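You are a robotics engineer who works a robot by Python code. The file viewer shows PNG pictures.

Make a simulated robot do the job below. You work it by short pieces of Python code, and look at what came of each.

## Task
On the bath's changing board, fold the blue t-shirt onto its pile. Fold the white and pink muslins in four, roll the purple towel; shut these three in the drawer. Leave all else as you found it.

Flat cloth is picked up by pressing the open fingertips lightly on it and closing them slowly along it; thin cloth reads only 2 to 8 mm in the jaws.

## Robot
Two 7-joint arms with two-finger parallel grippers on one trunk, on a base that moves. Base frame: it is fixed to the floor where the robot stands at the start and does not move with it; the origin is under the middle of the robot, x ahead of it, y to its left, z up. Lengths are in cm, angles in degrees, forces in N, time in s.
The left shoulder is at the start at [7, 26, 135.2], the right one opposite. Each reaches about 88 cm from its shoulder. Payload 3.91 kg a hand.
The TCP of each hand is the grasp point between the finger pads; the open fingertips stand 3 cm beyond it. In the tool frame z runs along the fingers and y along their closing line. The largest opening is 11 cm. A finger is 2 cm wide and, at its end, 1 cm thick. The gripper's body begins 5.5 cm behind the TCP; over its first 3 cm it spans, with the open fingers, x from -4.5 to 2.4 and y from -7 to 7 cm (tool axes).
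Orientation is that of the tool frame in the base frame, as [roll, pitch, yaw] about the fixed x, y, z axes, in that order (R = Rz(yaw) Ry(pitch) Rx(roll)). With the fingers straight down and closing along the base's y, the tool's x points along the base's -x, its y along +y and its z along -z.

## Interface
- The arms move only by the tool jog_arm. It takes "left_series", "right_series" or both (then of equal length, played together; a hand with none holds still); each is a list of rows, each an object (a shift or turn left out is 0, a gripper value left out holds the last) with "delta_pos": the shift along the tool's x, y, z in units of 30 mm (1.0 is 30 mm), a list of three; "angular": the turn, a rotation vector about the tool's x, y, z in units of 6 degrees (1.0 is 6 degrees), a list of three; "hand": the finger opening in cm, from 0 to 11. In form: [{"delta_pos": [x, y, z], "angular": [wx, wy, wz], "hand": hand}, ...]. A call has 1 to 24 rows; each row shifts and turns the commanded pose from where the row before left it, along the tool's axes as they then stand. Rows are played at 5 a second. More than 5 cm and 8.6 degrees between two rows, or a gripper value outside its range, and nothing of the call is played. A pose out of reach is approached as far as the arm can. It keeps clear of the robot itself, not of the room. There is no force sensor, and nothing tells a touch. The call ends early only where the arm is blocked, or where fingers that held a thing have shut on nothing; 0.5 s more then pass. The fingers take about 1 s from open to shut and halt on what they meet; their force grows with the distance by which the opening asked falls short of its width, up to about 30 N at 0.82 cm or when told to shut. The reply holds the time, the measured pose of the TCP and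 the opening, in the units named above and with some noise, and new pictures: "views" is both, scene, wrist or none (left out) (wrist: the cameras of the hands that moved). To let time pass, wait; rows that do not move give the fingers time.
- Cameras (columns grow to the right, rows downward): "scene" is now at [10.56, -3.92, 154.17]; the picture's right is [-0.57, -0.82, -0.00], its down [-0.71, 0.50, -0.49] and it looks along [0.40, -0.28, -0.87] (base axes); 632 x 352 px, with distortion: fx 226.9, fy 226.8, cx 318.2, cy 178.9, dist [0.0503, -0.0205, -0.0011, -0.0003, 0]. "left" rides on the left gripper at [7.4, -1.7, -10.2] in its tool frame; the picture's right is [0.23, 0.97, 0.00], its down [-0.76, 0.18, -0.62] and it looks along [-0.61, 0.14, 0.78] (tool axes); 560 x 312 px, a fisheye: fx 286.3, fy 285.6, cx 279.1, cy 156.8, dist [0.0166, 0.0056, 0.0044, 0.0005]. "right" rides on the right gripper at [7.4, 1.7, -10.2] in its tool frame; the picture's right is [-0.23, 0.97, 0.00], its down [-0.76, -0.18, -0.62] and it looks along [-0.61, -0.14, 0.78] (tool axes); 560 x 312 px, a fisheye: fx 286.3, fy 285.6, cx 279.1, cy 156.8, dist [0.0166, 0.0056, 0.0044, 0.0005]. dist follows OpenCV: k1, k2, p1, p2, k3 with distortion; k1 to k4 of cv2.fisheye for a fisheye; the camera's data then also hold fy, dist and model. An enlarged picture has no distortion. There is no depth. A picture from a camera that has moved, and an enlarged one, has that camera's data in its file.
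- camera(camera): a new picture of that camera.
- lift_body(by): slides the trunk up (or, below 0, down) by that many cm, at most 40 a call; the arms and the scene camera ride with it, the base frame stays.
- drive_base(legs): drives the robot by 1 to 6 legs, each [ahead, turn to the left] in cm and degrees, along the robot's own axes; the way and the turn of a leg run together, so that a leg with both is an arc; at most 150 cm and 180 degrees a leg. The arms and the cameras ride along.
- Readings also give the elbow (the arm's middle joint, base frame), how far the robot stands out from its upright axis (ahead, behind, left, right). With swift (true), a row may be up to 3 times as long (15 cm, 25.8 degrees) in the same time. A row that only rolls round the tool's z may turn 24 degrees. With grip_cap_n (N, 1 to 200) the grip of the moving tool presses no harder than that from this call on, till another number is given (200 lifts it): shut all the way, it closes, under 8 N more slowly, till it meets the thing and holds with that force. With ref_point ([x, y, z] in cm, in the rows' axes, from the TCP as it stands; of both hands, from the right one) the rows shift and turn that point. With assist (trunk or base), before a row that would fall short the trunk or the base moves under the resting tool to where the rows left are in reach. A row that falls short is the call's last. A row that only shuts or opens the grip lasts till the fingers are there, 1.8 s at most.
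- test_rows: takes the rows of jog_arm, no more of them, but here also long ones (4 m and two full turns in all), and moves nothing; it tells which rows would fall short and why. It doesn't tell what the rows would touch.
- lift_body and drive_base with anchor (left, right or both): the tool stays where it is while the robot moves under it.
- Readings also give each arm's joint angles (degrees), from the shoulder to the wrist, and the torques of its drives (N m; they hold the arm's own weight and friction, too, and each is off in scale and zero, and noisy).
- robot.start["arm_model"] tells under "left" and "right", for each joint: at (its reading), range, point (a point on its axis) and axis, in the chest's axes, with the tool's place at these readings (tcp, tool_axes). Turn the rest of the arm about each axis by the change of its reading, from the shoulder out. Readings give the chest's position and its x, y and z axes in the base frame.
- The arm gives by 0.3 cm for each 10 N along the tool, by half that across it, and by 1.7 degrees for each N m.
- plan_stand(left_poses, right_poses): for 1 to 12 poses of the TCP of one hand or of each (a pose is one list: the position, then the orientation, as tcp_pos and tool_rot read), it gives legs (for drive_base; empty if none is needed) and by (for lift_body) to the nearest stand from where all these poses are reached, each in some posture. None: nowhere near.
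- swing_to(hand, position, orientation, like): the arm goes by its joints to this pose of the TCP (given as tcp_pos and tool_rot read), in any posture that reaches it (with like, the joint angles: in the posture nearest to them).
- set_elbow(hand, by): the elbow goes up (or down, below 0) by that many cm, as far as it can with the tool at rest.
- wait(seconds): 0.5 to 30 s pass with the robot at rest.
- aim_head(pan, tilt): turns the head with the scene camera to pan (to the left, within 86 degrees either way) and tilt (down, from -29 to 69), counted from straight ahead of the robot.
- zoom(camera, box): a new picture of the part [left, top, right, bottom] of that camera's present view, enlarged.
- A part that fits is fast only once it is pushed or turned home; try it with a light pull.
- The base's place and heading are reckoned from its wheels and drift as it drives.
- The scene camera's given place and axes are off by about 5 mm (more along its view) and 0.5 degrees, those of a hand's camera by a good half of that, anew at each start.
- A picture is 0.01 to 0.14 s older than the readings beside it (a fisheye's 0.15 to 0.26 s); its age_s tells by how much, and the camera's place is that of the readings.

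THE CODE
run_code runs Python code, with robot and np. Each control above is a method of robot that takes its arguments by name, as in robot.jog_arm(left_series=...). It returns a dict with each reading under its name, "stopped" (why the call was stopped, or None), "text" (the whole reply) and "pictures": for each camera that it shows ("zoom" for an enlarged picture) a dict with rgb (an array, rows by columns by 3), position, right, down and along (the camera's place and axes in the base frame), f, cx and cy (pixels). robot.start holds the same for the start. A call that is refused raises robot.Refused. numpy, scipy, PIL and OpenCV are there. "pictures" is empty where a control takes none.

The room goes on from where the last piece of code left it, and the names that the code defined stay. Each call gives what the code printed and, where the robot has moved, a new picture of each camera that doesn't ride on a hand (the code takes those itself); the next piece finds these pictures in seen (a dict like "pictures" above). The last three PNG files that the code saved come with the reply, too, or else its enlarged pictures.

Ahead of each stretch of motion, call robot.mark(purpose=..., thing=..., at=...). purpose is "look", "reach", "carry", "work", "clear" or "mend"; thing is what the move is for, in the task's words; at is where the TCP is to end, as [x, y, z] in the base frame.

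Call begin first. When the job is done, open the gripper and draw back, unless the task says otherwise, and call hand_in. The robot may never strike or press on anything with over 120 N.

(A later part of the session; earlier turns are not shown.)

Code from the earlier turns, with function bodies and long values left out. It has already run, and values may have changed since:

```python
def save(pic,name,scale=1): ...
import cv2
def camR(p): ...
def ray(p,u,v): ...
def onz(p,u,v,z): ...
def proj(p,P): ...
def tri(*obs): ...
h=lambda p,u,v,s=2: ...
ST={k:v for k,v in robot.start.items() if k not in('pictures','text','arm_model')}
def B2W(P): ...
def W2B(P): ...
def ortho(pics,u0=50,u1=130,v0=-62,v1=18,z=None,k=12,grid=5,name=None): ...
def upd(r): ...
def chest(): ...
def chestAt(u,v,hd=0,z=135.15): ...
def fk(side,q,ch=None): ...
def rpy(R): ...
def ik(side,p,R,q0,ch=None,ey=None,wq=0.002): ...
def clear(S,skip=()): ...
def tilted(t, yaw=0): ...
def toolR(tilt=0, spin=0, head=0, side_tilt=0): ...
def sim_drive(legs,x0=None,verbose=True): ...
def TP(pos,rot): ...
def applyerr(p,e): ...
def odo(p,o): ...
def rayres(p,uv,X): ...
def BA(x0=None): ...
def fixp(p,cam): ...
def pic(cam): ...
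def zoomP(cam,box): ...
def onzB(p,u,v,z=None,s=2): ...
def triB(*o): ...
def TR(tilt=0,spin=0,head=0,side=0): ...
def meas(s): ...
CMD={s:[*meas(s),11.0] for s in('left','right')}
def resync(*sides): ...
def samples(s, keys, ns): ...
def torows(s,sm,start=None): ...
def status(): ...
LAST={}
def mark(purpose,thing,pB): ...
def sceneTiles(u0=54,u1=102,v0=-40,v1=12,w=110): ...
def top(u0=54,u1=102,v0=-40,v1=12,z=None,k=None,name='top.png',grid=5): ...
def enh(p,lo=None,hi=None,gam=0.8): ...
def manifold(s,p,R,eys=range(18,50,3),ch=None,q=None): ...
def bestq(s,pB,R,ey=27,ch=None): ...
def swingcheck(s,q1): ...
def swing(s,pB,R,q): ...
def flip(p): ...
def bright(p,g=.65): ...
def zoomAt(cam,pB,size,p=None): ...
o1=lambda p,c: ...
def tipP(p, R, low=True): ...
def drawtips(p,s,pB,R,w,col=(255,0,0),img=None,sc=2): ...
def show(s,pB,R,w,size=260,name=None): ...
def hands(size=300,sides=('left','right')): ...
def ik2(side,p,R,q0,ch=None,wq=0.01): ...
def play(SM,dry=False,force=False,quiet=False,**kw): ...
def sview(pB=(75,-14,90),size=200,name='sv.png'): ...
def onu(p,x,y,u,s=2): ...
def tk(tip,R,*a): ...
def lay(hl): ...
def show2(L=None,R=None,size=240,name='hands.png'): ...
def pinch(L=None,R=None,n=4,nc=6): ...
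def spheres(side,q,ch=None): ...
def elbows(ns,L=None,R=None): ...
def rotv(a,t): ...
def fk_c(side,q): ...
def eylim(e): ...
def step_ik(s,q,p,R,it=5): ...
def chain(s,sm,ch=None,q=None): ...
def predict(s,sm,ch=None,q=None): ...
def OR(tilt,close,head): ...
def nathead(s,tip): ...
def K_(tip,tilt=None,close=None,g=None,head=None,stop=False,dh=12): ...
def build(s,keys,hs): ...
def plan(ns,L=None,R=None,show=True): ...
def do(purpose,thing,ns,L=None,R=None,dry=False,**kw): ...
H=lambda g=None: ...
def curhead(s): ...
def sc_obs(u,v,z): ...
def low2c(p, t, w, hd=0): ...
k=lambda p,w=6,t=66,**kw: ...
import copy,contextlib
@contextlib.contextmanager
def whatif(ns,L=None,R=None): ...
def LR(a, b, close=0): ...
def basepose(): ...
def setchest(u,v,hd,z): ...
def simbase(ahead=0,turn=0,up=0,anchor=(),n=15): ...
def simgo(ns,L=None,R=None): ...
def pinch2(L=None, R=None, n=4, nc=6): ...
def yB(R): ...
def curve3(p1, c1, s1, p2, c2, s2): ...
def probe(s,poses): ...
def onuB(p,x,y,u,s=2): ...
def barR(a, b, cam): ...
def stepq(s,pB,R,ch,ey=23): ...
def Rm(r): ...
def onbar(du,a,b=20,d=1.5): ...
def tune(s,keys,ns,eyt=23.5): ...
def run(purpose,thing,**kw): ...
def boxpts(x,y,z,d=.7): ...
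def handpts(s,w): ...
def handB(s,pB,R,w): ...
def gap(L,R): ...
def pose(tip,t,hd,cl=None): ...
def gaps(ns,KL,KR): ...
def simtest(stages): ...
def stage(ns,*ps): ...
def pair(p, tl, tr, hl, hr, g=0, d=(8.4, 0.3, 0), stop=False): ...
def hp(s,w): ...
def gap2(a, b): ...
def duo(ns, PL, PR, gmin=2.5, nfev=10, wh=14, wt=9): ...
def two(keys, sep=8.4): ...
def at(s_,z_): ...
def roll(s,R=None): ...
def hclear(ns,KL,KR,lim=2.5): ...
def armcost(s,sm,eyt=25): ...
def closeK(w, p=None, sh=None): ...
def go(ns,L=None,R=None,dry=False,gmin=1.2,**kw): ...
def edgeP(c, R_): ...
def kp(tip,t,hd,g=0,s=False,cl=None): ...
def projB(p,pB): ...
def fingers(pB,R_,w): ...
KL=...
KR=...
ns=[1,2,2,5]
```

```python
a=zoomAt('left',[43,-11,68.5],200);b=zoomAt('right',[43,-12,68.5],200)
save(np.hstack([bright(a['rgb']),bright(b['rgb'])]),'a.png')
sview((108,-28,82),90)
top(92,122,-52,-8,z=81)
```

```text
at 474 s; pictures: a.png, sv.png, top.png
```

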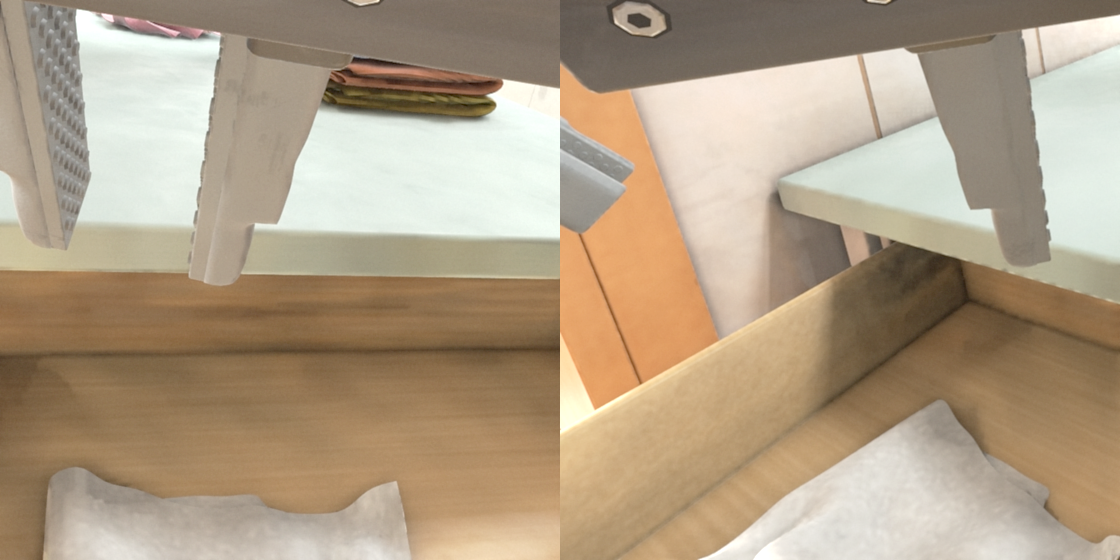

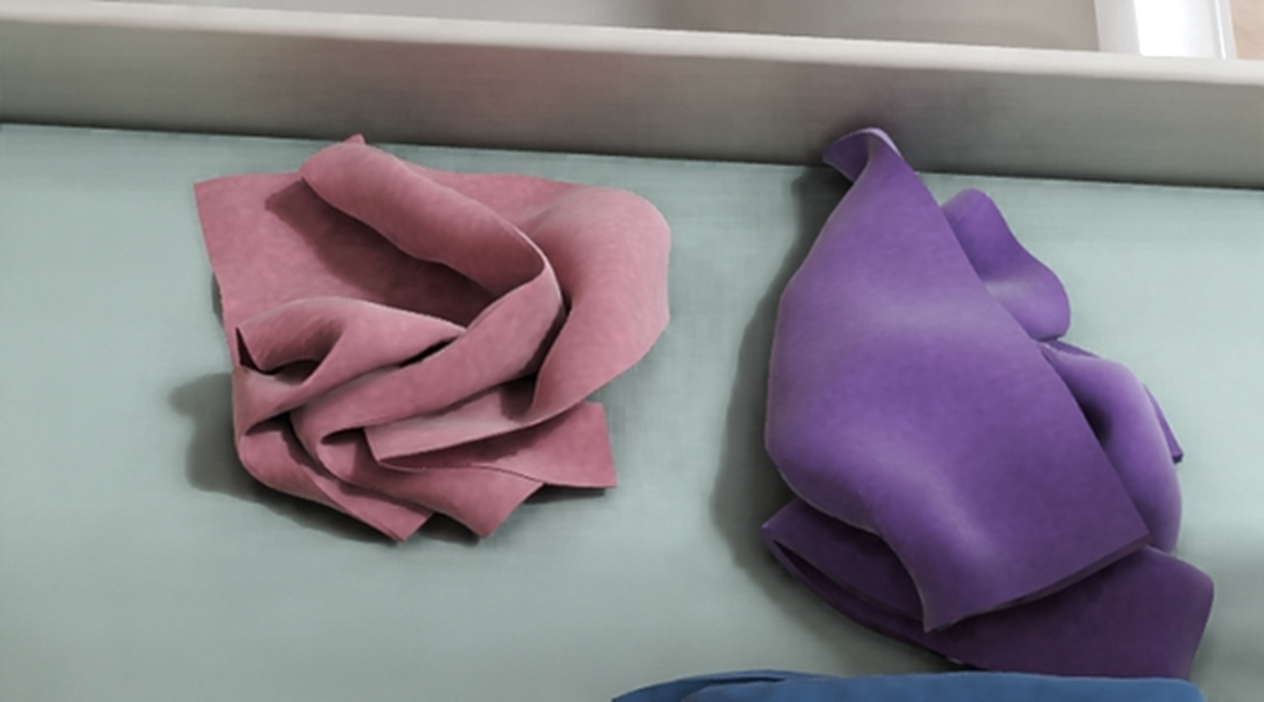

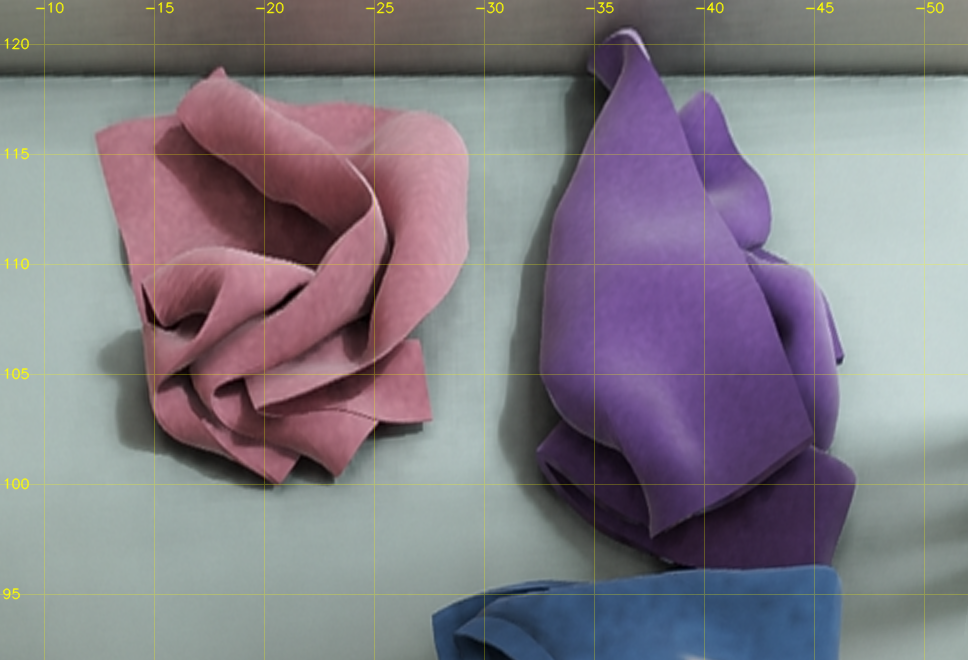

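```python
@contextlib.contextmanager
def saved():
    sv_=(copy.deepcopy(CMD),dict(ST))
    try: yield
    finally:
        CMD.update(sv_[0]);ST.clear();ST.update(sv_[1])
u0,v0,h0_=basepose()
for hd in(15,0,-12,-22):
  for z in(142.7,132,122):
    with saved():
        setchest(u0,v0,hd,z);row=[]
        for s,t,hh in(('left',45,-22),('left',52,-22),('right',40,20),('right',48,30)):
            p,R_=pose([104,-26.5,80],t,hh);q,e=bestq(s,p,R_)
            c={k:v[0] for k,v in clear(spheres(s,q)[:-2]).items() if v[0]<2.5}
            row.append((s[0],t,round(e,1),int(q[3]),c))
        print(hd,z,row)
```

```text
15 142.7 [('l', 45, 17.9, 13, {}), ('l', 52, 17.4, 12, {}), ('r', 40, 5.4, 10, {'pile': -0.9}), ('r', 48, 5.4, 10, {'pile': -2.6})]
15 132 [('l', 45, 12.9, 17, {}), ('l', 52, 12.1, 15, {}), ('r', 40, 0.0, 23, {'pile': -2.6}), ('r', 48, 0.0, 26, {'board': 2.2, 'pile': -2.6})]
15 122 [('l', 45, 9.4, 21, {'pile': 1.2}), ('l', 52, 8.2, 19, {'pile': 0.4}), ('r', 40, 0.0, 54, {'pile': -2.6}), ('r', 48, 0.0, 55, {'board': 2.2, 'pile': -2.6})]
0 142.7 [('l', 45, 12.1, 10, {}), ('l', 52, 11.8, 10, {}), ('r', 40, 11.0, 10, {'pile': 1.8}), ('r', 48, 10.8, 10, {'pile': 0.2})]
0 132 [('l', 45, 6.5, 10, {'pile': 1.0}), ('l', 52, 5.9, 10, {'pile': 0.2}), ('r', 40, 5.5, 10, {'pile': -1.8}), ('r', 48, 5.0, 10, {'pile': -2.6})]
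0 122 [('l', 45, 2.3, 10, {'pile': -0.9}), ('l', 52, 1.4, 10, {'board': 1.7, 'pile': -1.8}), ('r', 40, 1.5, 10, {'pile': -2.6}), ('r', 48, 0.7, 10, {'pile': -2.6})]
-12 142.7 [('l', 45, 7.6, 10, {}), ('l', 52, 7.4, 10, {'pile': 1.9}), ('r', 40, 15.6, 10, {}), ('r', 48, 15.4, 10, {'pile': 2.3})]
-12 132 [('l', 45, 1.6, 10, {'pile': -0.4}), ('l', 52, 1.1, 10, {'board': 1.8, 'pile': -1.4}), ('r', 40, 10.4, 11, {'pile': -0.2}), ('r', 48, 9.9, 10, {'pile': -1.8})]
-12 122 [('l', 45, 0.0, 42, {'pile': 0.3}), ('l', 52, 0.0, 48, {'board': 1.2, 'pile': -0.8}), ('r', 40, 6.8, 13, {'pile': -2.5}), ('r', 48, 5.9, 10, {'pile': -2.6})]
-22 142.7 [('l', 45, 4.0, 10, {'pile': 0.5}), ('l', 52, 3.9, 10, {'pile': -0.3}), ('r', 40, 19.8, 17, {}), ('r', 48, 19.3, 15, {})]
-22 132 [('l', 45, 0.0, 40, {'pile': 0.3}), ('l', 52, 0.0, 42, {'board': 1.2, 'pile': -0.8}), ('r', 40, 15.2, 21, {'pile': 0.4}), ('r', 48, 14.3, 18, {'pile': -1.0})]
-22 122 [('l', 45, 0.0, 63, {'pile': 0.3}), ('l', 52, 0.0, 65, {'board': 1.2, 'pile': -0.8}), ('r', 40, 12.1, 24, {'post': 2.3, 'pile': -2.3}), ('r', 48, 10.8, 22, {'post': 2.2, 'glass': 2.3, 'pile': -2.6})]
at 474 s; pictures: none, as the robot has not moved
```

```python
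with saved():
    simbase(turn=-30)
    for s in('left','right'): print(s,W2B(CMD[s][0]).round(1),curhead(s))
    ns=[7,8]
    KL,KR=plan(ns,[K_([68,-16,100],46,None,2.4),K_([98,-23,106],42,None,3.0,head=-32,stop=True)],[K_([45,-36,100],48,None,2.5),K_([52,-36,112],58,None,2.5,stop=True)])
    print(gaps(ns,KL,KR))
    with whatif(ns,KL,KR):
        print([np.round(ST[s+'_joint angles']).astype(int).tolist() for s in('left','right')])
        simbase(up=-18)
        K2=[kp([104,-26.5,80],42,-32,2.4)]
        elbows([4],K2);hclear([4],K2,None,4)
        with whatif([4],K2): print(np.round(ST['left_joint angles']))
```

```text
base [ 20.2 -23.6 -15.1 142.8] ikerr 0 {} {}
left [ 47.8 -15.7  89. ] -52.41132839450746
right [ 39.9 -38.2  90. ] 15.383602301529415
Traceback (most recent call last):
  File "code158", line 9, in f
    Q,Es,EL=chain(s,samples(s,mk(x),ns));ey=np.abs(EL[:,1]);lim=np.array([eylim(e) for e in EL])
                              ~~^^^
  File "code158", line 7, in mk
    return build(s,keys,x[:n])
  File "code60", line 53, in build
    R=OR(k['tilt'],k['close'],hd);k['hd']=hd;t=(tipP(k['tip'],R),R,k['g'])
  File "code60", line 42, in OR
    def OR(tilt,close,head): return TR(tilt,close-head,head)   # close: heading of the tool's "forward" (0: jaws close along v)
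                                            ~~~~~^~~~~
TypeError: unsupported operand type(s) for -: 'NoneType' and 'float'
at 474 s; pictures: none, as the robot has not moved
```

```python
def build(s,keys,hs):
    out=[];i=0
    for k in keys:
        if k['tip'] is None: t=(None,None,k['g'])
        else:
            if k['head'] is None: hd=nathead(s,k['tip'])+hs[i];i+=1
            else: hd=k['head']
            R=OR(k['tilt'],hd if k['close'] is None else k['close'],hd);k['hd']=hd;t=(tipP(k['tip'],R),R,k['g'])
        out.append(t+(('s',) if k['stop'] else ()))
    return out
with saved():
    simbase(turn=-30)
    ns=[7,8]
    KL,KR=plan(ns,[K_([68,-16,100],46,None,2.4),K_([98,-23,106],42,None,3.0,head=-32,stop=True)],[K_([48,-36,100],48,None,2.5),K_([55,-36,112],58,None,2.5,stop=True)])
    print(gaps(ns,KL,KR))
    with whatif(ns,KL,KR):
        print([np.round(ST[s+'_joint angles']).astype(int).tolist() for s in('left','right')])
        simbase(up=-18)
        K2=[kp([104,-26.5,80],42,-32,2.4)]
        elbows([4],K2);hclear([4],K2,None,4)
        with whatif([4],K2): print(np.round(ST['left_joint angles']))
```

```text
base [ 20.2 -23.6 -15.1 142.8] ikerr 0 {} {}
 tilts [50]
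 tilts [44, 71]
L heads [-22, -32]
R heads [20, 13]
left ey [28, 25, 20, 20, 21, 21, 24, 25] J5 [-26, -19, -11, -2, -19, -32, -30, -29] {} 0.01
right ey [37, 36, 33, 28, 26, 25, 25, 25] J5 [39, 42, 47, 51, 50, 30, 24, 24] {} 0.0
[14.3, 15.6, 16.6, 18.7, 21.9, 26.7, 30.2]
[[36, -3, 10, 77, -29, -71, 5], [-25, 1, -42, 142, 24, -46, -28]]
base [ 20.2 -23.6 -15.1 124.8] ikerr 0 {} {('left', 'pile'): (0.8, 17)}
left ey [25, 26] J5 [-26, -18] {'pile': (0.9, 14)} 0.01
 hand clear {('left', 'pile'): (0.0, 2), ('left', 'board'): (2.7, 3)}
[ 48.  -0.  -1.  39. -16. -45.  -1.]
at 474 s; pictures: none, as the robot has not moved
```

```python
with saved():
    simbase(turn=-30)
    with whatif(ns,KL,KR):
        simbase(up=-20)
        for t,hh in((36,-45),(30,-45),(40,-50),(30,-35),(24,-35)):
            K2=[kp([104.3,-27.2,80],t,hh,2.4)]
            print(t,hh);elbows([4],K2);hclear([4],K2,None,6)
            with whatif([4],K2): print(np.round(ST['left_joint angles']))
```

```text
base [ 20.2 -23.6 -15.1 142.8] ikerr 0 {} {}
base [ 20.2 -23.6 -15.1 122.7] ikerr 0 {} {('left', 'pile'): (-0.0, 17)}
36 -45
left ey [25, 27] J5 [-29, -26] {'pile': (1.8, 14)} 0.0
 hand clear {('left', 'pile'): (0.3, 2), ('left', 'board'): (3.0, 3)}
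[ 61.   1.   6.  17. -21. -46. -15.]
30 -45
left ey [25, 26] J5 [-29, -24] {'pile': (1.8, 14)} 2.17
 hand clear {('left', 'pile'): (0.7, 2), ('left', 'board'): (3.2, 3)}
[ 65.  -5.  25.  13.  10. -53. -51.]
40 -50
left ey [25, 27] J5 [-30, -30] {'pile': (1.7, 14)} 0.0
 hand clear {('left', 'pile'): (0.5, 2), ('left', 'board'): (2.8, 3)}
[ 62.   2.  11.  13. -24. -42. -22.]
30 -35
left ey [25, 26] J5 [-26, -19] {'pile': (2.3, 14)} 0.01
 hand clear {('left', 'pile'): (0.9, 1), ('left', 'board'): (3.2, 3)}
[ 65.  -2.   2.  11. -10. -47. -11.]
24 -35
left ey [25, 25] J5 [-26, -17] {'pile': (1.2, 14)} 4.45
 hand clear {('left', 'pile'): (1.2, 1), ('left', 'board'): (3.4, 3)}
[ 61.  -2.   1.  21. -13. -62.  -6.]
at 474 s; pictures: none, as the robot has not moved
```

```python
print([k for k in robot.start.keys()]);print(robot.start['text'][:2500])
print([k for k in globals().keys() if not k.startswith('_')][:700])
```

```text
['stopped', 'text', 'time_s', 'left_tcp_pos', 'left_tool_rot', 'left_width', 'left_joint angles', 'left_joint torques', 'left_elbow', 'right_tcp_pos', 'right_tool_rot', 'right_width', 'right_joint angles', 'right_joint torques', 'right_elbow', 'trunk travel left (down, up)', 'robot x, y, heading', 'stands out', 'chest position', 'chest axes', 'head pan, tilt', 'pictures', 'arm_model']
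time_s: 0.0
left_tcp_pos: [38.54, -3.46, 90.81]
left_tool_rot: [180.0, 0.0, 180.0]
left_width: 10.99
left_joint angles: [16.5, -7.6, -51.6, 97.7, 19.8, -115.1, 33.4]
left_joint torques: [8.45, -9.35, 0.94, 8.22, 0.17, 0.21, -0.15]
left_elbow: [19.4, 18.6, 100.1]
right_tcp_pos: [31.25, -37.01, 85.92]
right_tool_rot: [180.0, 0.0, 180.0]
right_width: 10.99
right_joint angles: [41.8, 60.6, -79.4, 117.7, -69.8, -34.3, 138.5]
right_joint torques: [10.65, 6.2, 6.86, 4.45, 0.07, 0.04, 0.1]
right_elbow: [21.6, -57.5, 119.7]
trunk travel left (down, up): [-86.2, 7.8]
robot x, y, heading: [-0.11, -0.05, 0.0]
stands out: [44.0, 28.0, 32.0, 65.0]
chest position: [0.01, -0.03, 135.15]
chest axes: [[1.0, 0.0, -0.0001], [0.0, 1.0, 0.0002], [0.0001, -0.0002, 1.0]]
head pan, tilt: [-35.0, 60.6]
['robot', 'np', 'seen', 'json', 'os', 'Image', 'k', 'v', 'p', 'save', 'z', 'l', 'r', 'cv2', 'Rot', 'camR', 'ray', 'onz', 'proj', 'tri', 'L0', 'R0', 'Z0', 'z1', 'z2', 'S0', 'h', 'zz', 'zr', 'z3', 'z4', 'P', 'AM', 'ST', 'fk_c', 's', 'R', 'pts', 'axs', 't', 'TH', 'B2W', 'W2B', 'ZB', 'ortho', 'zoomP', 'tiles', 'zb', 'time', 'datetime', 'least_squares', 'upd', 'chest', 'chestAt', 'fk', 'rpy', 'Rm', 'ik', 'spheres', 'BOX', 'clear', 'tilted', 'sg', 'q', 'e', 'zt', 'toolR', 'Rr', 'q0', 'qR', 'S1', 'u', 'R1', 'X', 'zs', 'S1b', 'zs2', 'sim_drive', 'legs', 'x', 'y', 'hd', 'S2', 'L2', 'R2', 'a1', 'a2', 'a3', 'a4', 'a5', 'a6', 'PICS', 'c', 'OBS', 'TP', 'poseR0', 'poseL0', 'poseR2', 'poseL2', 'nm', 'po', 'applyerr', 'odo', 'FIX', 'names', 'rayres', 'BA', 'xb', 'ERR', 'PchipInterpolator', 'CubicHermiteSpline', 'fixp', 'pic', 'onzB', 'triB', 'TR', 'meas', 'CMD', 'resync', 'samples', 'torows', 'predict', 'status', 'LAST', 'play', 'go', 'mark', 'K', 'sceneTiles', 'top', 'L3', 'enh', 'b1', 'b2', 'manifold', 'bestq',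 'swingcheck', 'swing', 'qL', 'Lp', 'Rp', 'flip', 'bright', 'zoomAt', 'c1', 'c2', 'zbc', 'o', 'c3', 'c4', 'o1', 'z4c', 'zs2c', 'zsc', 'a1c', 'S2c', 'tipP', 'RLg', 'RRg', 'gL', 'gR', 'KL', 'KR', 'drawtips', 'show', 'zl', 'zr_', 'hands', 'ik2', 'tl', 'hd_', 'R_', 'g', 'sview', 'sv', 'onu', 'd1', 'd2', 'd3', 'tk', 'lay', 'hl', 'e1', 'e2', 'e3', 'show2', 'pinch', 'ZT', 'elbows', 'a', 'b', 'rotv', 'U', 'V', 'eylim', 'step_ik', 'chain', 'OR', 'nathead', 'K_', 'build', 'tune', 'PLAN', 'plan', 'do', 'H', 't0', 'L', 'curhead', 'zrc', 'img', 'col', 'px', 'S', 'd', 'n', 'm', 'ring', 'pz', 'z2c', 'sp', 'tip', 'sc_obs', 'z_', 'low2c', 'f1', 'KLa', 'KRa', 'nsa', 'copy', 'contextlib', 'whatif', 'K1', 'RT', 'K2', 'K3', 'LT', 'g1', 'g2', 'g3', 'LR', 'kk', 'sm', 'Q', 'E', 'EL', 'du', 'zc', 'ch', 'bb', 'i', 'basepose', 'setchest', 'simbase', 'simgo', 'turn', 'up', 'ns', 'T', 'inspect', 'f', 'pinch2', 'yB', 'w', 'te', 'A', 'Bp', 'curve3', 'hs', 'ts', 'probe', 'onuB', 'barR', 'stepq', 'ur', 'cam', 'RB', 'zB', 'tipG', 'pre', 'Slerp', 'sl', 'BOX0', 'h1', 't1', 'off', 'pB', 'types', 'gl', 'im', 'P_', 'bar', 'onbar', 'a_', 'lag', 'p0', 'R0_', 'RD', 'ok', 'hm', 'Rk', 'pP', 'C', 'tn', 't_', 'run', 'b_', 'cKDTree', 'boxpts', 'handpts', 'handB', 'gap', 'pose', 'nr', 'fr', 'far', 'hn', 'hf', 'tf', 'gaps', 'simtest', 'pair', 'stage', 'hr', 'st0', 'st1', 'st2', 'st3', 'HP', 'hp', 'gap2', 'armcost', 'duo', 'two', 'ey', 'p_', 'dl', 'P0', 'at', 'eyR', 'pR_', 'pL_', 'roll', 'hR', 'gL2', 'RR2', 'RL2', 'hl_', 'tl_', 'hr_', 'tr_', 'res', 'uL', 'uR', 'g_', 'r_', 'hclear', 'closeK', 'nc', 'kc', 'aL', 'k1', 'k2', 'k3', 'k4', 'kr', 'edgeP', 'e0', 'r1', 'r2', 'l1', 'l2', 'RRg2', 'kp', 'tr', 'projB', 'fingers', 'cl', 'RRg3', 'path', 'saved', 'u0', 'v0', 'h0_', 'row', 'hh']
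at 474 s; pictures: none, as the robot has not moved
```

```python
ps=robot.start['pictures'];print(ps.keys())
save(np.hstack([ps['left']['rgb'],ps['right']['rgb']]),'a.png');save(cv2.resize(ps['scene']['rgb'],None,fx=2,fy=2),'b.png')
save(np.hstack([pic('left')['rgb'],pic('right')['rgb']]),'c.png')
```

```text
dict_keys(['scene', 'right', 'left'])
at 474 s; pictures: a.png, b.png, c.png
```

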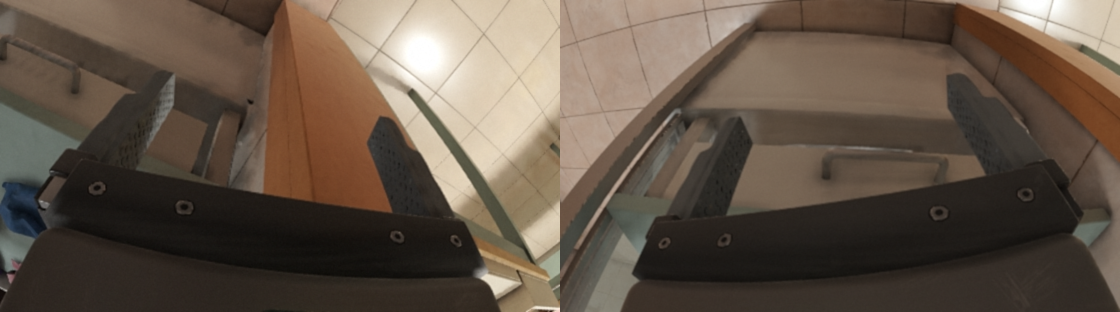

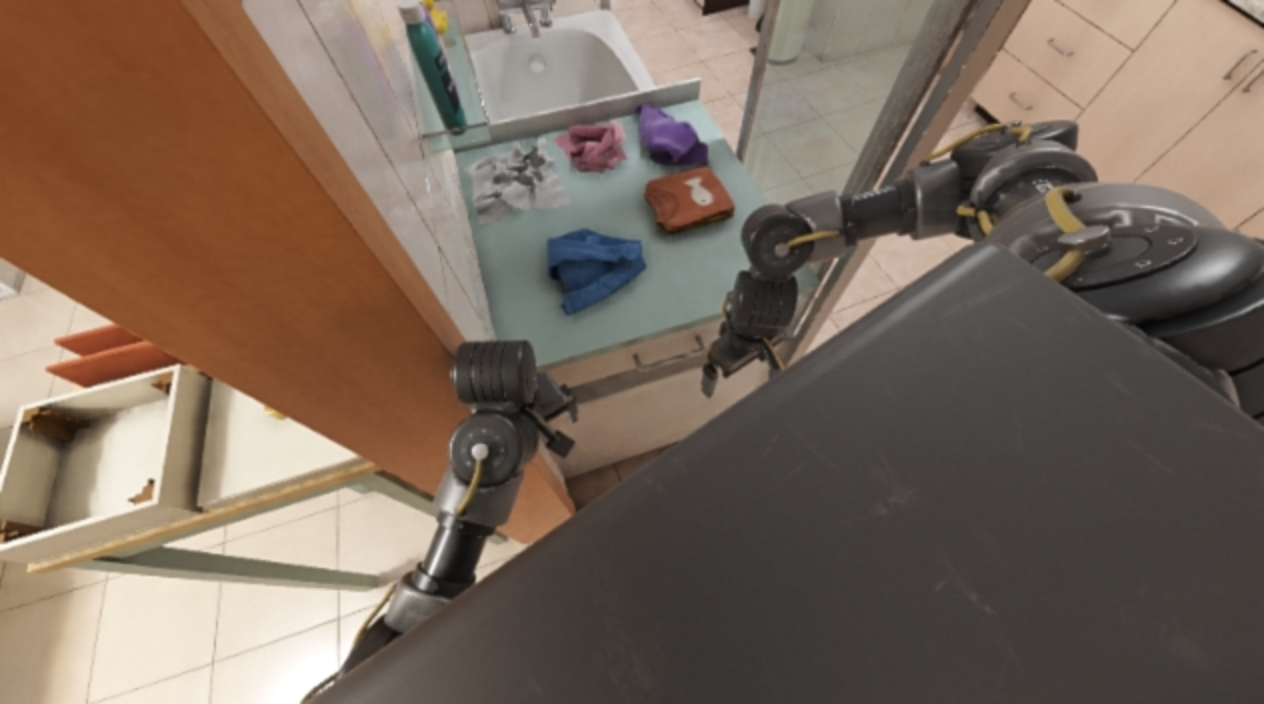

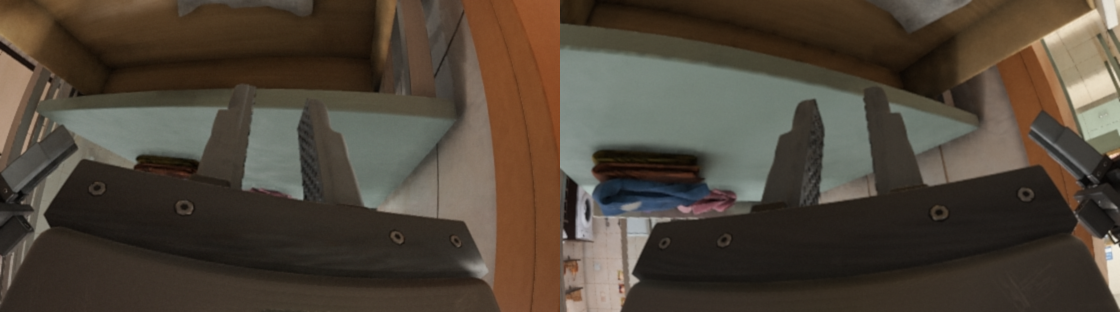

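```python
with saved():
    simbase(turn=-33)
    ns=[7,9]
    KL,KR=plan(ns,[K_([68,-16,101],46,None,2.4),K_([100.5,-24.5,108],38,None,3.0,head=-38,stop=True)],[K_([48,-37,100],48,None,2.5),K_([57,-37,113],58,None,2.5,stop=True)])
    print(gaps(ns,KL,KR))
    with whatif(ns,KL,KR):
        print([np.round(ST[s+'_joint angles']).astype(int).tolist() for s in('left','right')])
        simbase(up=-20)
        hclear([1],[(None,None,3)],[(None,None,3)],8)
        for t,hh in((36,-42),(32,-38)):
            K2=[kp([104.3,-27.2,80],t,hh,2.4)]
            print(t,hh);elbows([4],K2);hclear([4],K2,None,6)
            with whatif([4],K2): print(np.round(ST['left_joint angles']))
```

```text
base [ 20.2 -23.6 -18.1 142.8] ikerr 0 {} {}
 tilts [56]
 tilts [48, 65]
L heads [-16, -38]
R heads [20, 16]
left ey [28, 23, 20, 20, 22, 20, 21, 24] J5 [-24, -14, 5, 20, 16, -15, -27, -27] {} 0.01
right ey [38, 37, 36, 35, 33, 29, 25, 22] J5 [38, 38, 38, 38, 39, 39, 30, 18] {} 0.01
[14.5, 15.8, 16.6, 18.2, 21.1, 26.0, 30.6, 32.7]
[[43, -4, 19, 70, -27, -78, -8], [-16, -3, -38, 143, 17, -66, -25]]
base [ 20.2 -23.6 -18.1 122.7] ikerr 0 {} {('left', 'pile'): (2.5, 17)}
 hand clear {('left', 'pile'): (4.5, 0)}
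36 -42
left ey [25, 27] J5 [-26, -21] {'pile': (2.3, 14)} 0.01
 hand clear {('left', 'pile'): (0.8, 3), ('left', 'board'): (3.0, 3)}
[ 52.   1.  11.  37. -19. -56. -14.]
32 -38
left ey [25, 27] J5 [-25, -18] {'pile': (2.8, 14)} 0.01
 hand clear {('left', 'pile'): (1.3, 2), ('left', 'board'): (3.1, 3)}
[ 54.   0.   7.  34. -15. -58. -11.]
at 474 s; pictures: none, as the robot has not moved
```

```python
mark('reach','pink muslin',[99,-23,90])
r=upd(robot.drive_base(legs=[[0,-33]]));print(r['stopped'],ST['time_s'],basepose())
resync()
KL,KR=plan([7,9],[K_([68,-16,101],46,None,2.4),K_([100.5,-24.5,108],38,None,3.0,head=-38,stop=True)],[K_([48,-37,100],48,None,2.5),K_([57,-37,113],58,None,2.5,stop=True)])
go([7,9],L=KL,R=KR,dry=True)
```

```text
None 476.3 (np.float64(20.64438802451198), np.float64(-23.243305339245243), np.float64(-18.500000000000004))
 tilts [55]
 tilts [48, 65]
L heads [-15, -38]
R heads [19, 15]
left ey [28, 22, 20, 20, 21, 20, 19, 22] J5 [-24, -13, 9, 26, 24, -9, -8, -9] {} 0.01
right ey [37, 37, 36, 34, 32, 29, 25, 22] J5 [39, 39, 39, 40, 41, 41, 32, 19] {} 0.01
rows 16 max step 5.2 cm 8.7 deg
  left q [43, -8, 20, 73, -9, -80, -26] ikerr 0.01 dq 18 maxJ5 26 elb [ 60. -14. 117.] {}
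  right q [-17, -3, -38, 143, 18, -64, -27] ikerr 0.01 dq 9 maxJ5 41 elb [ 12. -44. 106.] {}
  test: every row is in reach
at 476 s; pictures: scene
```

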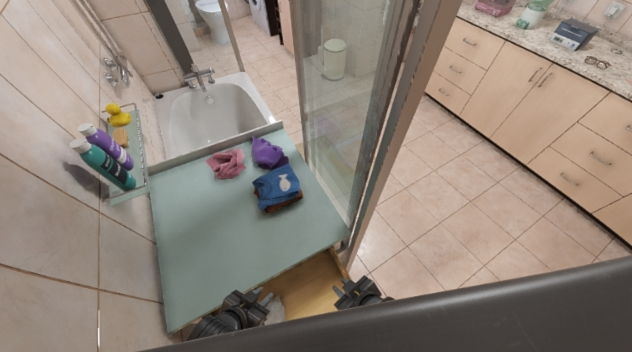

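```python
for hmid,tm in((-24,48),(-28,46)):
    ns=[8,10]
    KL,KR=plan(ns,[K_([68,-16,101],tm,None,2.4,head=hmid),K_([100.5,-24.5,108],38,None,3.0,head=-38,stop=True)],[K_([48,-37,100],48,None,2.5,head=17),K_([57,-37,113],62,None,2.5,head=17,stop=True)])
    go(ns,L=KL,R=KR,dry=True)
```

```text
L heads [-24, -38]
R heads [17, 17]
left ey [29, 26, 23, 20, 28, 44, 42, 40, 38] J5 [-26, -22, -15, -11, -16, -66, -70, -66, -62] {'wall': (-6.0, 5)} 0.0
right ey [37, 37, 36, 34, 31, 28, 24, 21, 21] J5 [39, 40, 41, 43, 44, 45, 27, 0, 0] {} 0.36
rows 18 max step 4.7 cm 5.8 deg
  left q [53, 21, -24, 63, -61, -48, 59] ikerr 0.00 dq 48 maxJ5 70 elb [ 68.   1. 123.] {'wall': (-6.0, 5)}
  right q [-15, -5, -31, 143, 0, -71, -13] ikerr 0.36 dq 19 maxJ5 45 elb [ 13. -44. 106.] {}
  test: every row is in reach
L heads [-28, -38]
R heads [17, 17]
left ey [29, 28, 26, 28, 45, 48, 46, 43, 40] J5 [-27, -25, -22, -22, -38, -64, -67, -64, -60] {'wall': (-6.0, 4)} 0.01
right ey [37, 37, 36, 34, 31, 28, 24, 21, 21] J5 [39, 40, 41, 43, 44, 45, 27, 0, 0] {} 0.36
rows 18 max step 4.6 cm 5.1 deg
  left q [56, 24, -34, 64, -60, -41, 66] ikerr 0.01 dq 35 maxJ5 67 elb [ 69.   2. 125.] {'wall': (-6.0, 4)}
  right q [-15, -5, -31, 143, 0, -71, -13] ikerr 0.36 dq 19 maxJ5 45 elb [ 13. -44. 106.] {}
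  test: every row is in reach
at 476 s; pictures: scene
```

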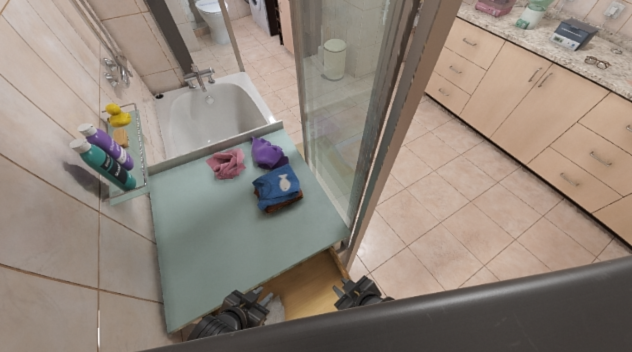

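```python
for hmid,tm,zm in((-22,60,97),(-25,62,99)):
    ns=[7,11]
    KL,KR=plan(ns,[K_([68,-16,zm],tm,None,2.4,head=hmid),K_([100.5,-24.5,107.5],42,None,3.0,head=-37,stop=True)],[K_([49,-37,98],50,None,2.5,head=15),K_([60,-37,112],66,None,2.5,head=15,stop=True)])
    Q,_,_=predict('left',samples('left',KL,ns));print(Q[:,5].round())
    go(ns,L=KL,R=KR,dry=True)
```

```text
L heads [-22, -37]
R heads [15, 15]
left ey [28, 25, 21, 20, 23, 27, 28, 28, 29] J5 [-25, -17, -10, -7, -10, -23, -43, -48, -47] {} 0.01
right ey [37, 37, 36, 35, 33, 32, 30, 29, 29] J5 [39, 39, 39, 39, 39, 39, 38, 38, 38] {} 0.01
[-47. -44. -40. -37. -35. -35. -38. -43. -49. -55. -60. -64. -66. -68.
 -68. -68. -68. -67.]
rows 18 max step 4.4 cm 8.0 deg
  left q [41, 4, 10, 70, -46, -67, 20] ikerr 0.01 dq 11 maxJ5 48 elb [ 62.  -6. 116.] {}
  right q [-2, 8, -53, 138, 37, -61, -22] ikerr 0.01 dq 2 maxJ5 39 elb [ 18. -53. 105.] {}
  test: every row is in reach
L heads [-25, -37]
R heads [15, 15]
left ey [28, 26, 23, 23, 26, 31, 32, 32, 32] J5 [-25, -19, -14, -12, -16, -30, -48, -53, -52] {} 0.01
right ey [37, 37, 36, 35, 33, 32, 30, 29, 29] J5 [39, 39, 39, 39, 39, 39, 38, 38, 38] {} 0.01
[-47. -44. -40. -37. -35. -36. -38. -43. -49. -55. -59. -61. -63. -64.
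 -64. -64. -63. -63.]
rows 18 max step 4.3 cm 7.8 deg
  left q [43, 9, 2, 69, -51, -63, 31] ikerr 0.01 dq 11 maxJ5 53 elb [ 63.  -4. 117.] {}
  right q [-2, 8, -53, 138, 37, -61, -22] ikerr 0.01 dq 2 maxJ5 39 elb [ 18. -53. 105.] {}
  test: every row is in reach
at 476 s; pictures: scene
```

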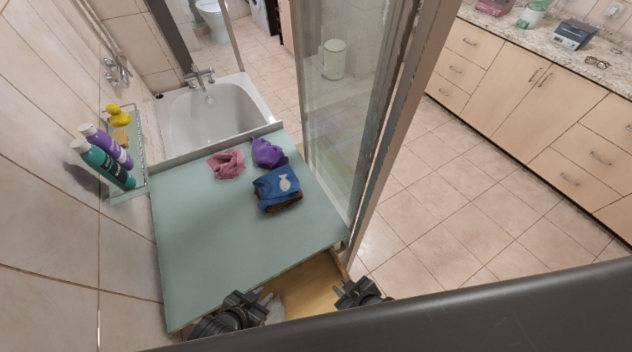

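```python
ns=[7,11]
KL,KR=plan(ns,[K_([68,-16,98],61,None,2.4,head=-23.3),K_([100.5,-24.5,107.5],42,None,3.0,head=-36,stop=True)],[K_([49,-37,98],50,None,2.5,head=15),K_([60,-37,112],66,None,2.5,head=15,stop=True)])
mark('reach','pink muslin',[99,-23,90])
go(ns,L=KL,R=KR,quiet=True)
with saved(): simbase(up=-20);hclear([1],[(None,None,3)],[(None,None,3)],8)
r=upd(robot.lift_body(by=-20));print(r['stopped']);resync();status()
r=upd(robot.aim_head(pan=18,tilt=52))
sview((108,-22,82),90)
hands(300,('left',))
```

```text
L heads [-23, -36]
R heads [15, 15]
left ey [28, 25, 22, 21, 24, 28, 29, 30, 30] J5 [-25, -18, -12, -9, -13, -25, -44, -49, -47] {} 0.01
right ey [37, 37, 36, 35, 33, 32, 30, 29, 29] J5 [39, 39, 39, 39, 39, 39, 38, 38, 38] {} 0.01
L [ 98.92 -23.31 110.32] err [ 0.04  0.01 -0.01] 0.2 w 2.83 q [41, 5, 8, 71, -46, -67, 22] elb [ 62.  -6. 116.] {}
R [ 57.39 -37.72 114.08] err [ 0.04 -0.01  0.04] 0.1 w 2.32 q [-2, 8, -53, 138, 37, -62, -23] elb [ 18. -53. 105.] {}
  t 480.8 chest [ 20.42 -23.47 142.71]
base [ 20.6 -23.2 -18.4 122.7] ikerr 0 {} {('left', 'pile'): (2.6, 17)}
 hand clear {('left', 'pile'): (4.2, 0)}
None
L [ 98.85 -23.35  90.46] err [0. 0. 0.] 0.0 w 2.83 q [41, 5, 8, 71, -45, -67, 21] elb [62. -6. 96.] {}
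R [ 57.38 -37.73  94.11] err [0. 0. 0.] 0.0 w 2.32 q [-2, 8, -53, 138, 37, -62, -22] elb [ 18. -53.  85.] {}
  t 483.8 chest [ 20.38 -23.48 122.76]
at 485 s; pictures: scene, sv.png, hands.png
```

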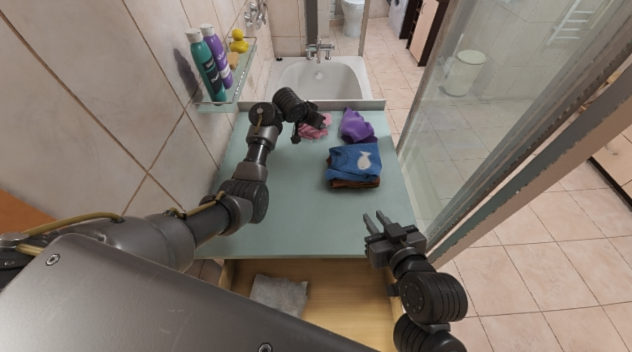

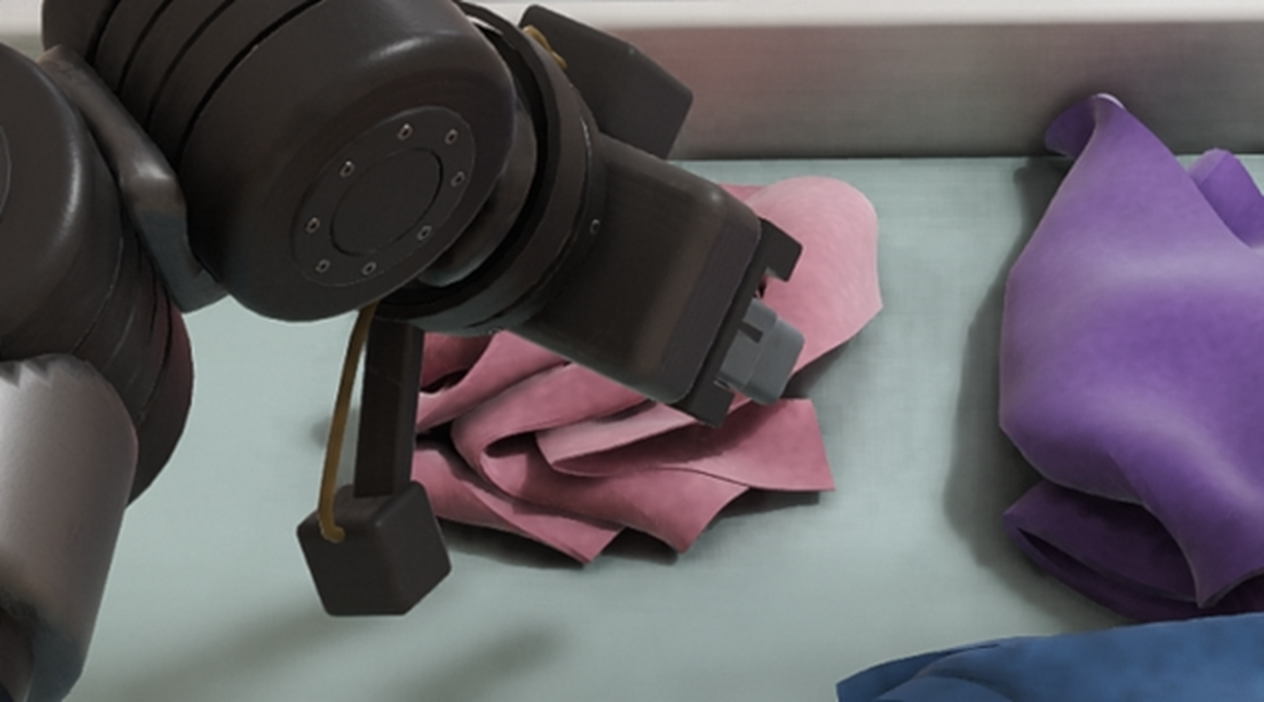

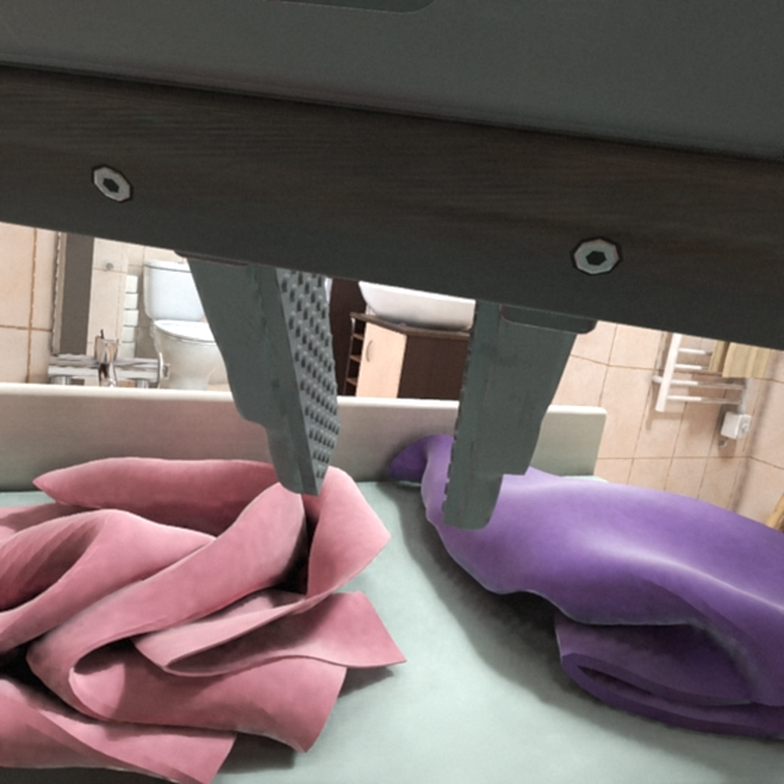

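```python
pl,ps_=LAST['left'],LAST['sv']
for a,b in (((405,660),(835,490)),((360,592),(812,399)),((345,667),(748,488)),((305,752),(682,553))):
    print(triB((pl,a[0],a[1],1.4),(ps_,b[0],b[1],2)),onzB(pl,*a,80.1,1.4).round(1),onzB(ps_,*b,80.1,2).round(1))
```

```text
(array([103.57, -28.01,  80.25]), array([0., 0.])) [103.7 -28.1  80.1] [103.7 -28.   80.1]
(array([106.38, -27.4 ,  81.21]), array([0.04, 0.04])) [108.  -28.3  80.1] [107.8 -27.4  80.1]
(array([103.01, -25.48,  80.86]), array([0., 0.])) [103.9 -26.   80.1] [103.9 -25.5  80.1]
(array([100.95, -23.58,  80.23]), array([0.04, 0.04])) [101.  -23.6  80.1] [101.1 -23.6  80.1]
at 485 s; pictures: none, as the robot has not moved
```

```python
RLg=OR(38,-42,-35)
gL=edgeP([103.9,-27.55,80.0],RLg)
print(fingers(gL,RLg,2.5))
pre=gL+[-1.0,0.7,2.6]
K=[(pre,RLg,2.5,'s')]
hclear([4],K,None,4);elbows([4],K)
mark('reach','pink muslin',gL)
go([4],L=K,quiet=True)
show2((gL,RLg,2.5),None,220)
```

```text
[[104.71, -26.6, 80.09], [103.09, -28.5, 79.91]]
 hand clear {('left', 'pile'): (0.6, 3)}
left ey [30, 30] J5 [-42, -34] {'pile': (2.3, 14)} 0.0
L [101.98 -26.24  85.4 ] err [ 0.08  0.04 -0.11] 0.3 w 2.53 q [48, 6, -5, 50, -32, -56, 12] elb [ 65.  -7. 100.] {'pile': (2.3, 14)}
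R [ 57.41 -37.71  94.05] err [ 0.03  0.02 -0.06] 0.1 w 2.32 q [-2, 8, -53, 138, 37, -62, -23] elb [ 18. -53.  85.] {}
  t 486.3 chest [ 20.41 -23.46 122.76]
at 486 s; pictures: scene, hands.png
```

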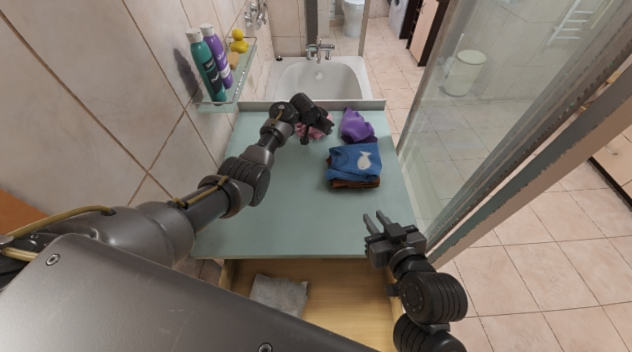

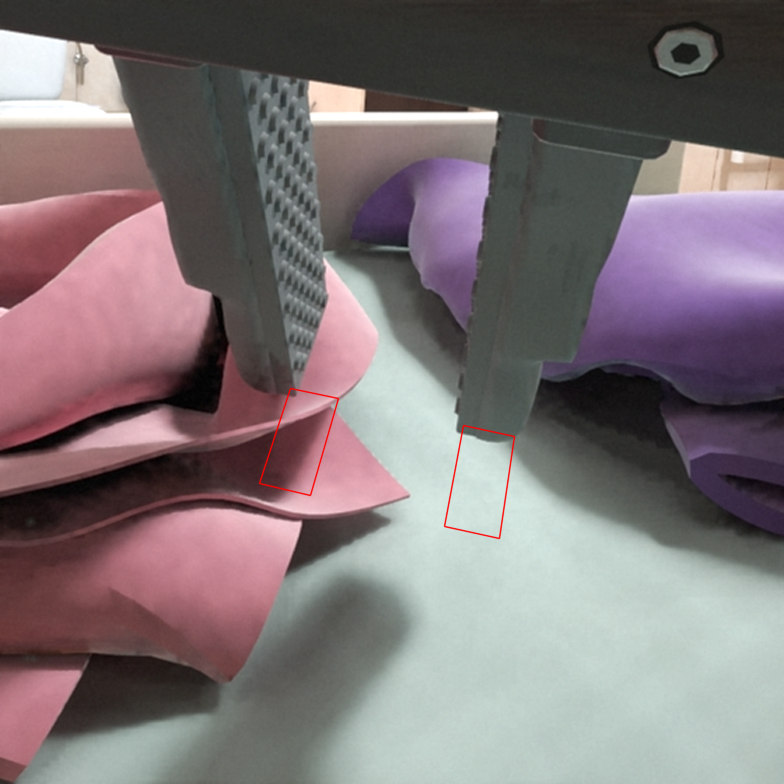

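```python
gL=edgeP([103.95,-27.5,80.0],RLg)
nc,kk=closeK(2.5)
go([3,1]+nc,L=[(gL,RLg,2.5,'s'),(None,None,2.5,'s')]+kk,quiet=True)
mark('carry','pink muslin',gL+[-1,1,3.5])
go([3],L=[(gL+[-1.0,0.9,3.5],RLg,0,'s')],quiet=True)
hands(260,('left',))
```

```text
L [103.06 -26.93  83.27] err [0.11 0.01 0.36] 0.5 w 0.16 q [51, 6, -8, 40, -27, -49, 8] elb [ 66.  -8. 101.] {'pile': (1.7, 14)}
R [ 57.33 -37.72  94.08] err [-0.05  0.01 -0.03] 0.1 w 2.32 q [-2, 8, -53, 138, 37, -62, -22] elb [ 18. -53.  85.] {}
  t 488.7 chest [ 20.3  -23.47 122.77]
L [102.01 -25.97  86.29] err [ 0.06  0.06 -0.12] 0.2 w 0.16 q [48, 7, -4, 51, -34, -57, 12] elb [ 65.  -7. 100.] {'pile': (3.0, 14)}
R [ 57.43 -37.7   94.06] err [ 0.05  0.02 -0.05] 0.1 w 2.32 q [-2, 8, -53, 138, 37, -62, -23] elb [ 18. -53.  85.] {}
  t 489.8 chest [ 20.42 -23.45 122.76]
at 490 s; pictures: scene, hands.png
```

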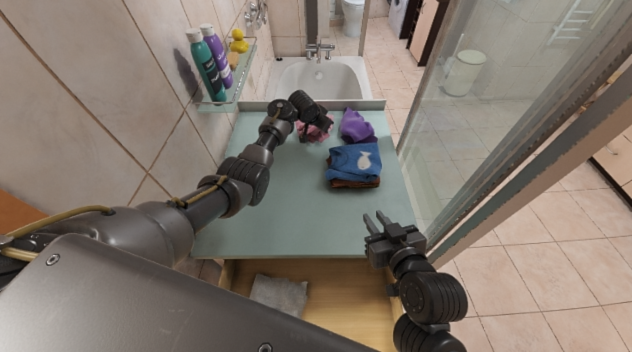

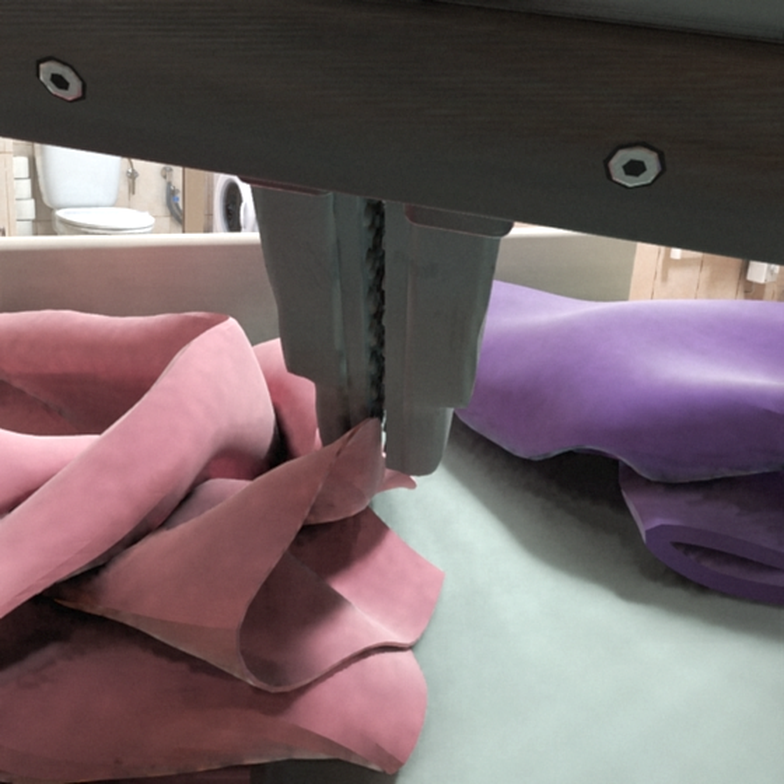

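```python
ns=[6,7]
KL,_=plan(ns,[K_([96,-20,96],54,None,0),K_([79,-13,104],76,None,0,stop=True)])
Q,_,_=predict('left',samples('left',KL,ns));print(Q[:,5].round())
ok=go(ns,L=KL,dry=True)
with whatif(ns,KL): simbase(up=20)
```

```text
tilts [56, 86]
L heads [-26, -15]
left ey [30, 30, 28, 25, 24, 20, 20] J5 [-36, -42, -49, -55, -46, -29, -16] {} 0.01
[-60. -64. -67. -70. -73. -74. -74. -72. -68. -64. -59. -55. -53.]
rows 13 max step 3.8 cm 6.2 deg
  left q [-2, -10, 14, 143, -16, -53, 3] ikerr 0.01 dq 9 maxJ5 55 elb [35. -7. 85.] {}
  test: every row is in reach
base [ 20.6 -23.2 -18.4 142.8] ikerr 0 {} {}
at 490 s; pictures: scene
```

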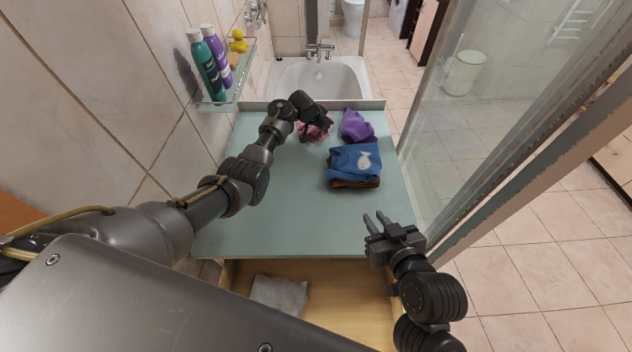

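```python
ns=[6,6]
KL,_=plan(ns,[K_([97,-20.5,96],56,None,0,head=-27),K_([84,-15,103.5],82,None,0,head=-20,stop=True)])
mark('carry','pink muslin',[81,-14,124])
go(ns,L=KL)
r=upd(robot.lift_body(by=20));print(r['stopped']);resync();status()
sview((84,-15,102),200)
a=zoomP('right',[0,0,560,312]);LAST['right']=flip(a);save(cv2.resize(bright(LAST['right']['rgb']),None,fx=1.4,fy=1.4),'b.png')
```

```text
L heads [-27, -20]
left ey [30, 30, 29, 26, 25, 22] J5 [-36, -41, -47, -53, -51, -45] {} 0.01
rows 12 max step 3.5 cm 6.0 deg
  left q [11, -9, 25, 135, -44, -57, 22] ikerr 0.01 dq 9 maxJ5 54 elb [43. -9. 86.] {}
  test: every row is in reach
L [ 81.23 -14.02 104.84] err [ 0.02 -0.04  0.03] 0.1 w 0.16 q [11, -9, 25, 135, -44, -57, 22] elb [43. -9. 86.] {}
R [ 57.42 -37.71  94.05] err [ 0.04  0.02 -0.06] 0.1 w 2.32 q [-2, 8, -53, 138, 37, -62, -22] elb [ 18. -53.  85.] {}
  t 492.6 chest [ 20.41 -23.46 122.76]
None
L [ 81.26 -14.   124.73] err [0. 0. 0.] 0.0 w 0.16 q [11, -10, 25, 135, -45, -57, 22] elb [ 43.  -9. 106.] {}
R [ 57.34 -37.68 114.01] err [0. 0. 0.] 0.0 w 2.32 q [-2, 8, -53, 138, 38, -62, -23] elb [ 18. -53. 105.] {}
  t 495.9 chest [ 20.43 -23.45 142.71]
at 497 s; pictures: scene, sv.png, b.png
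```

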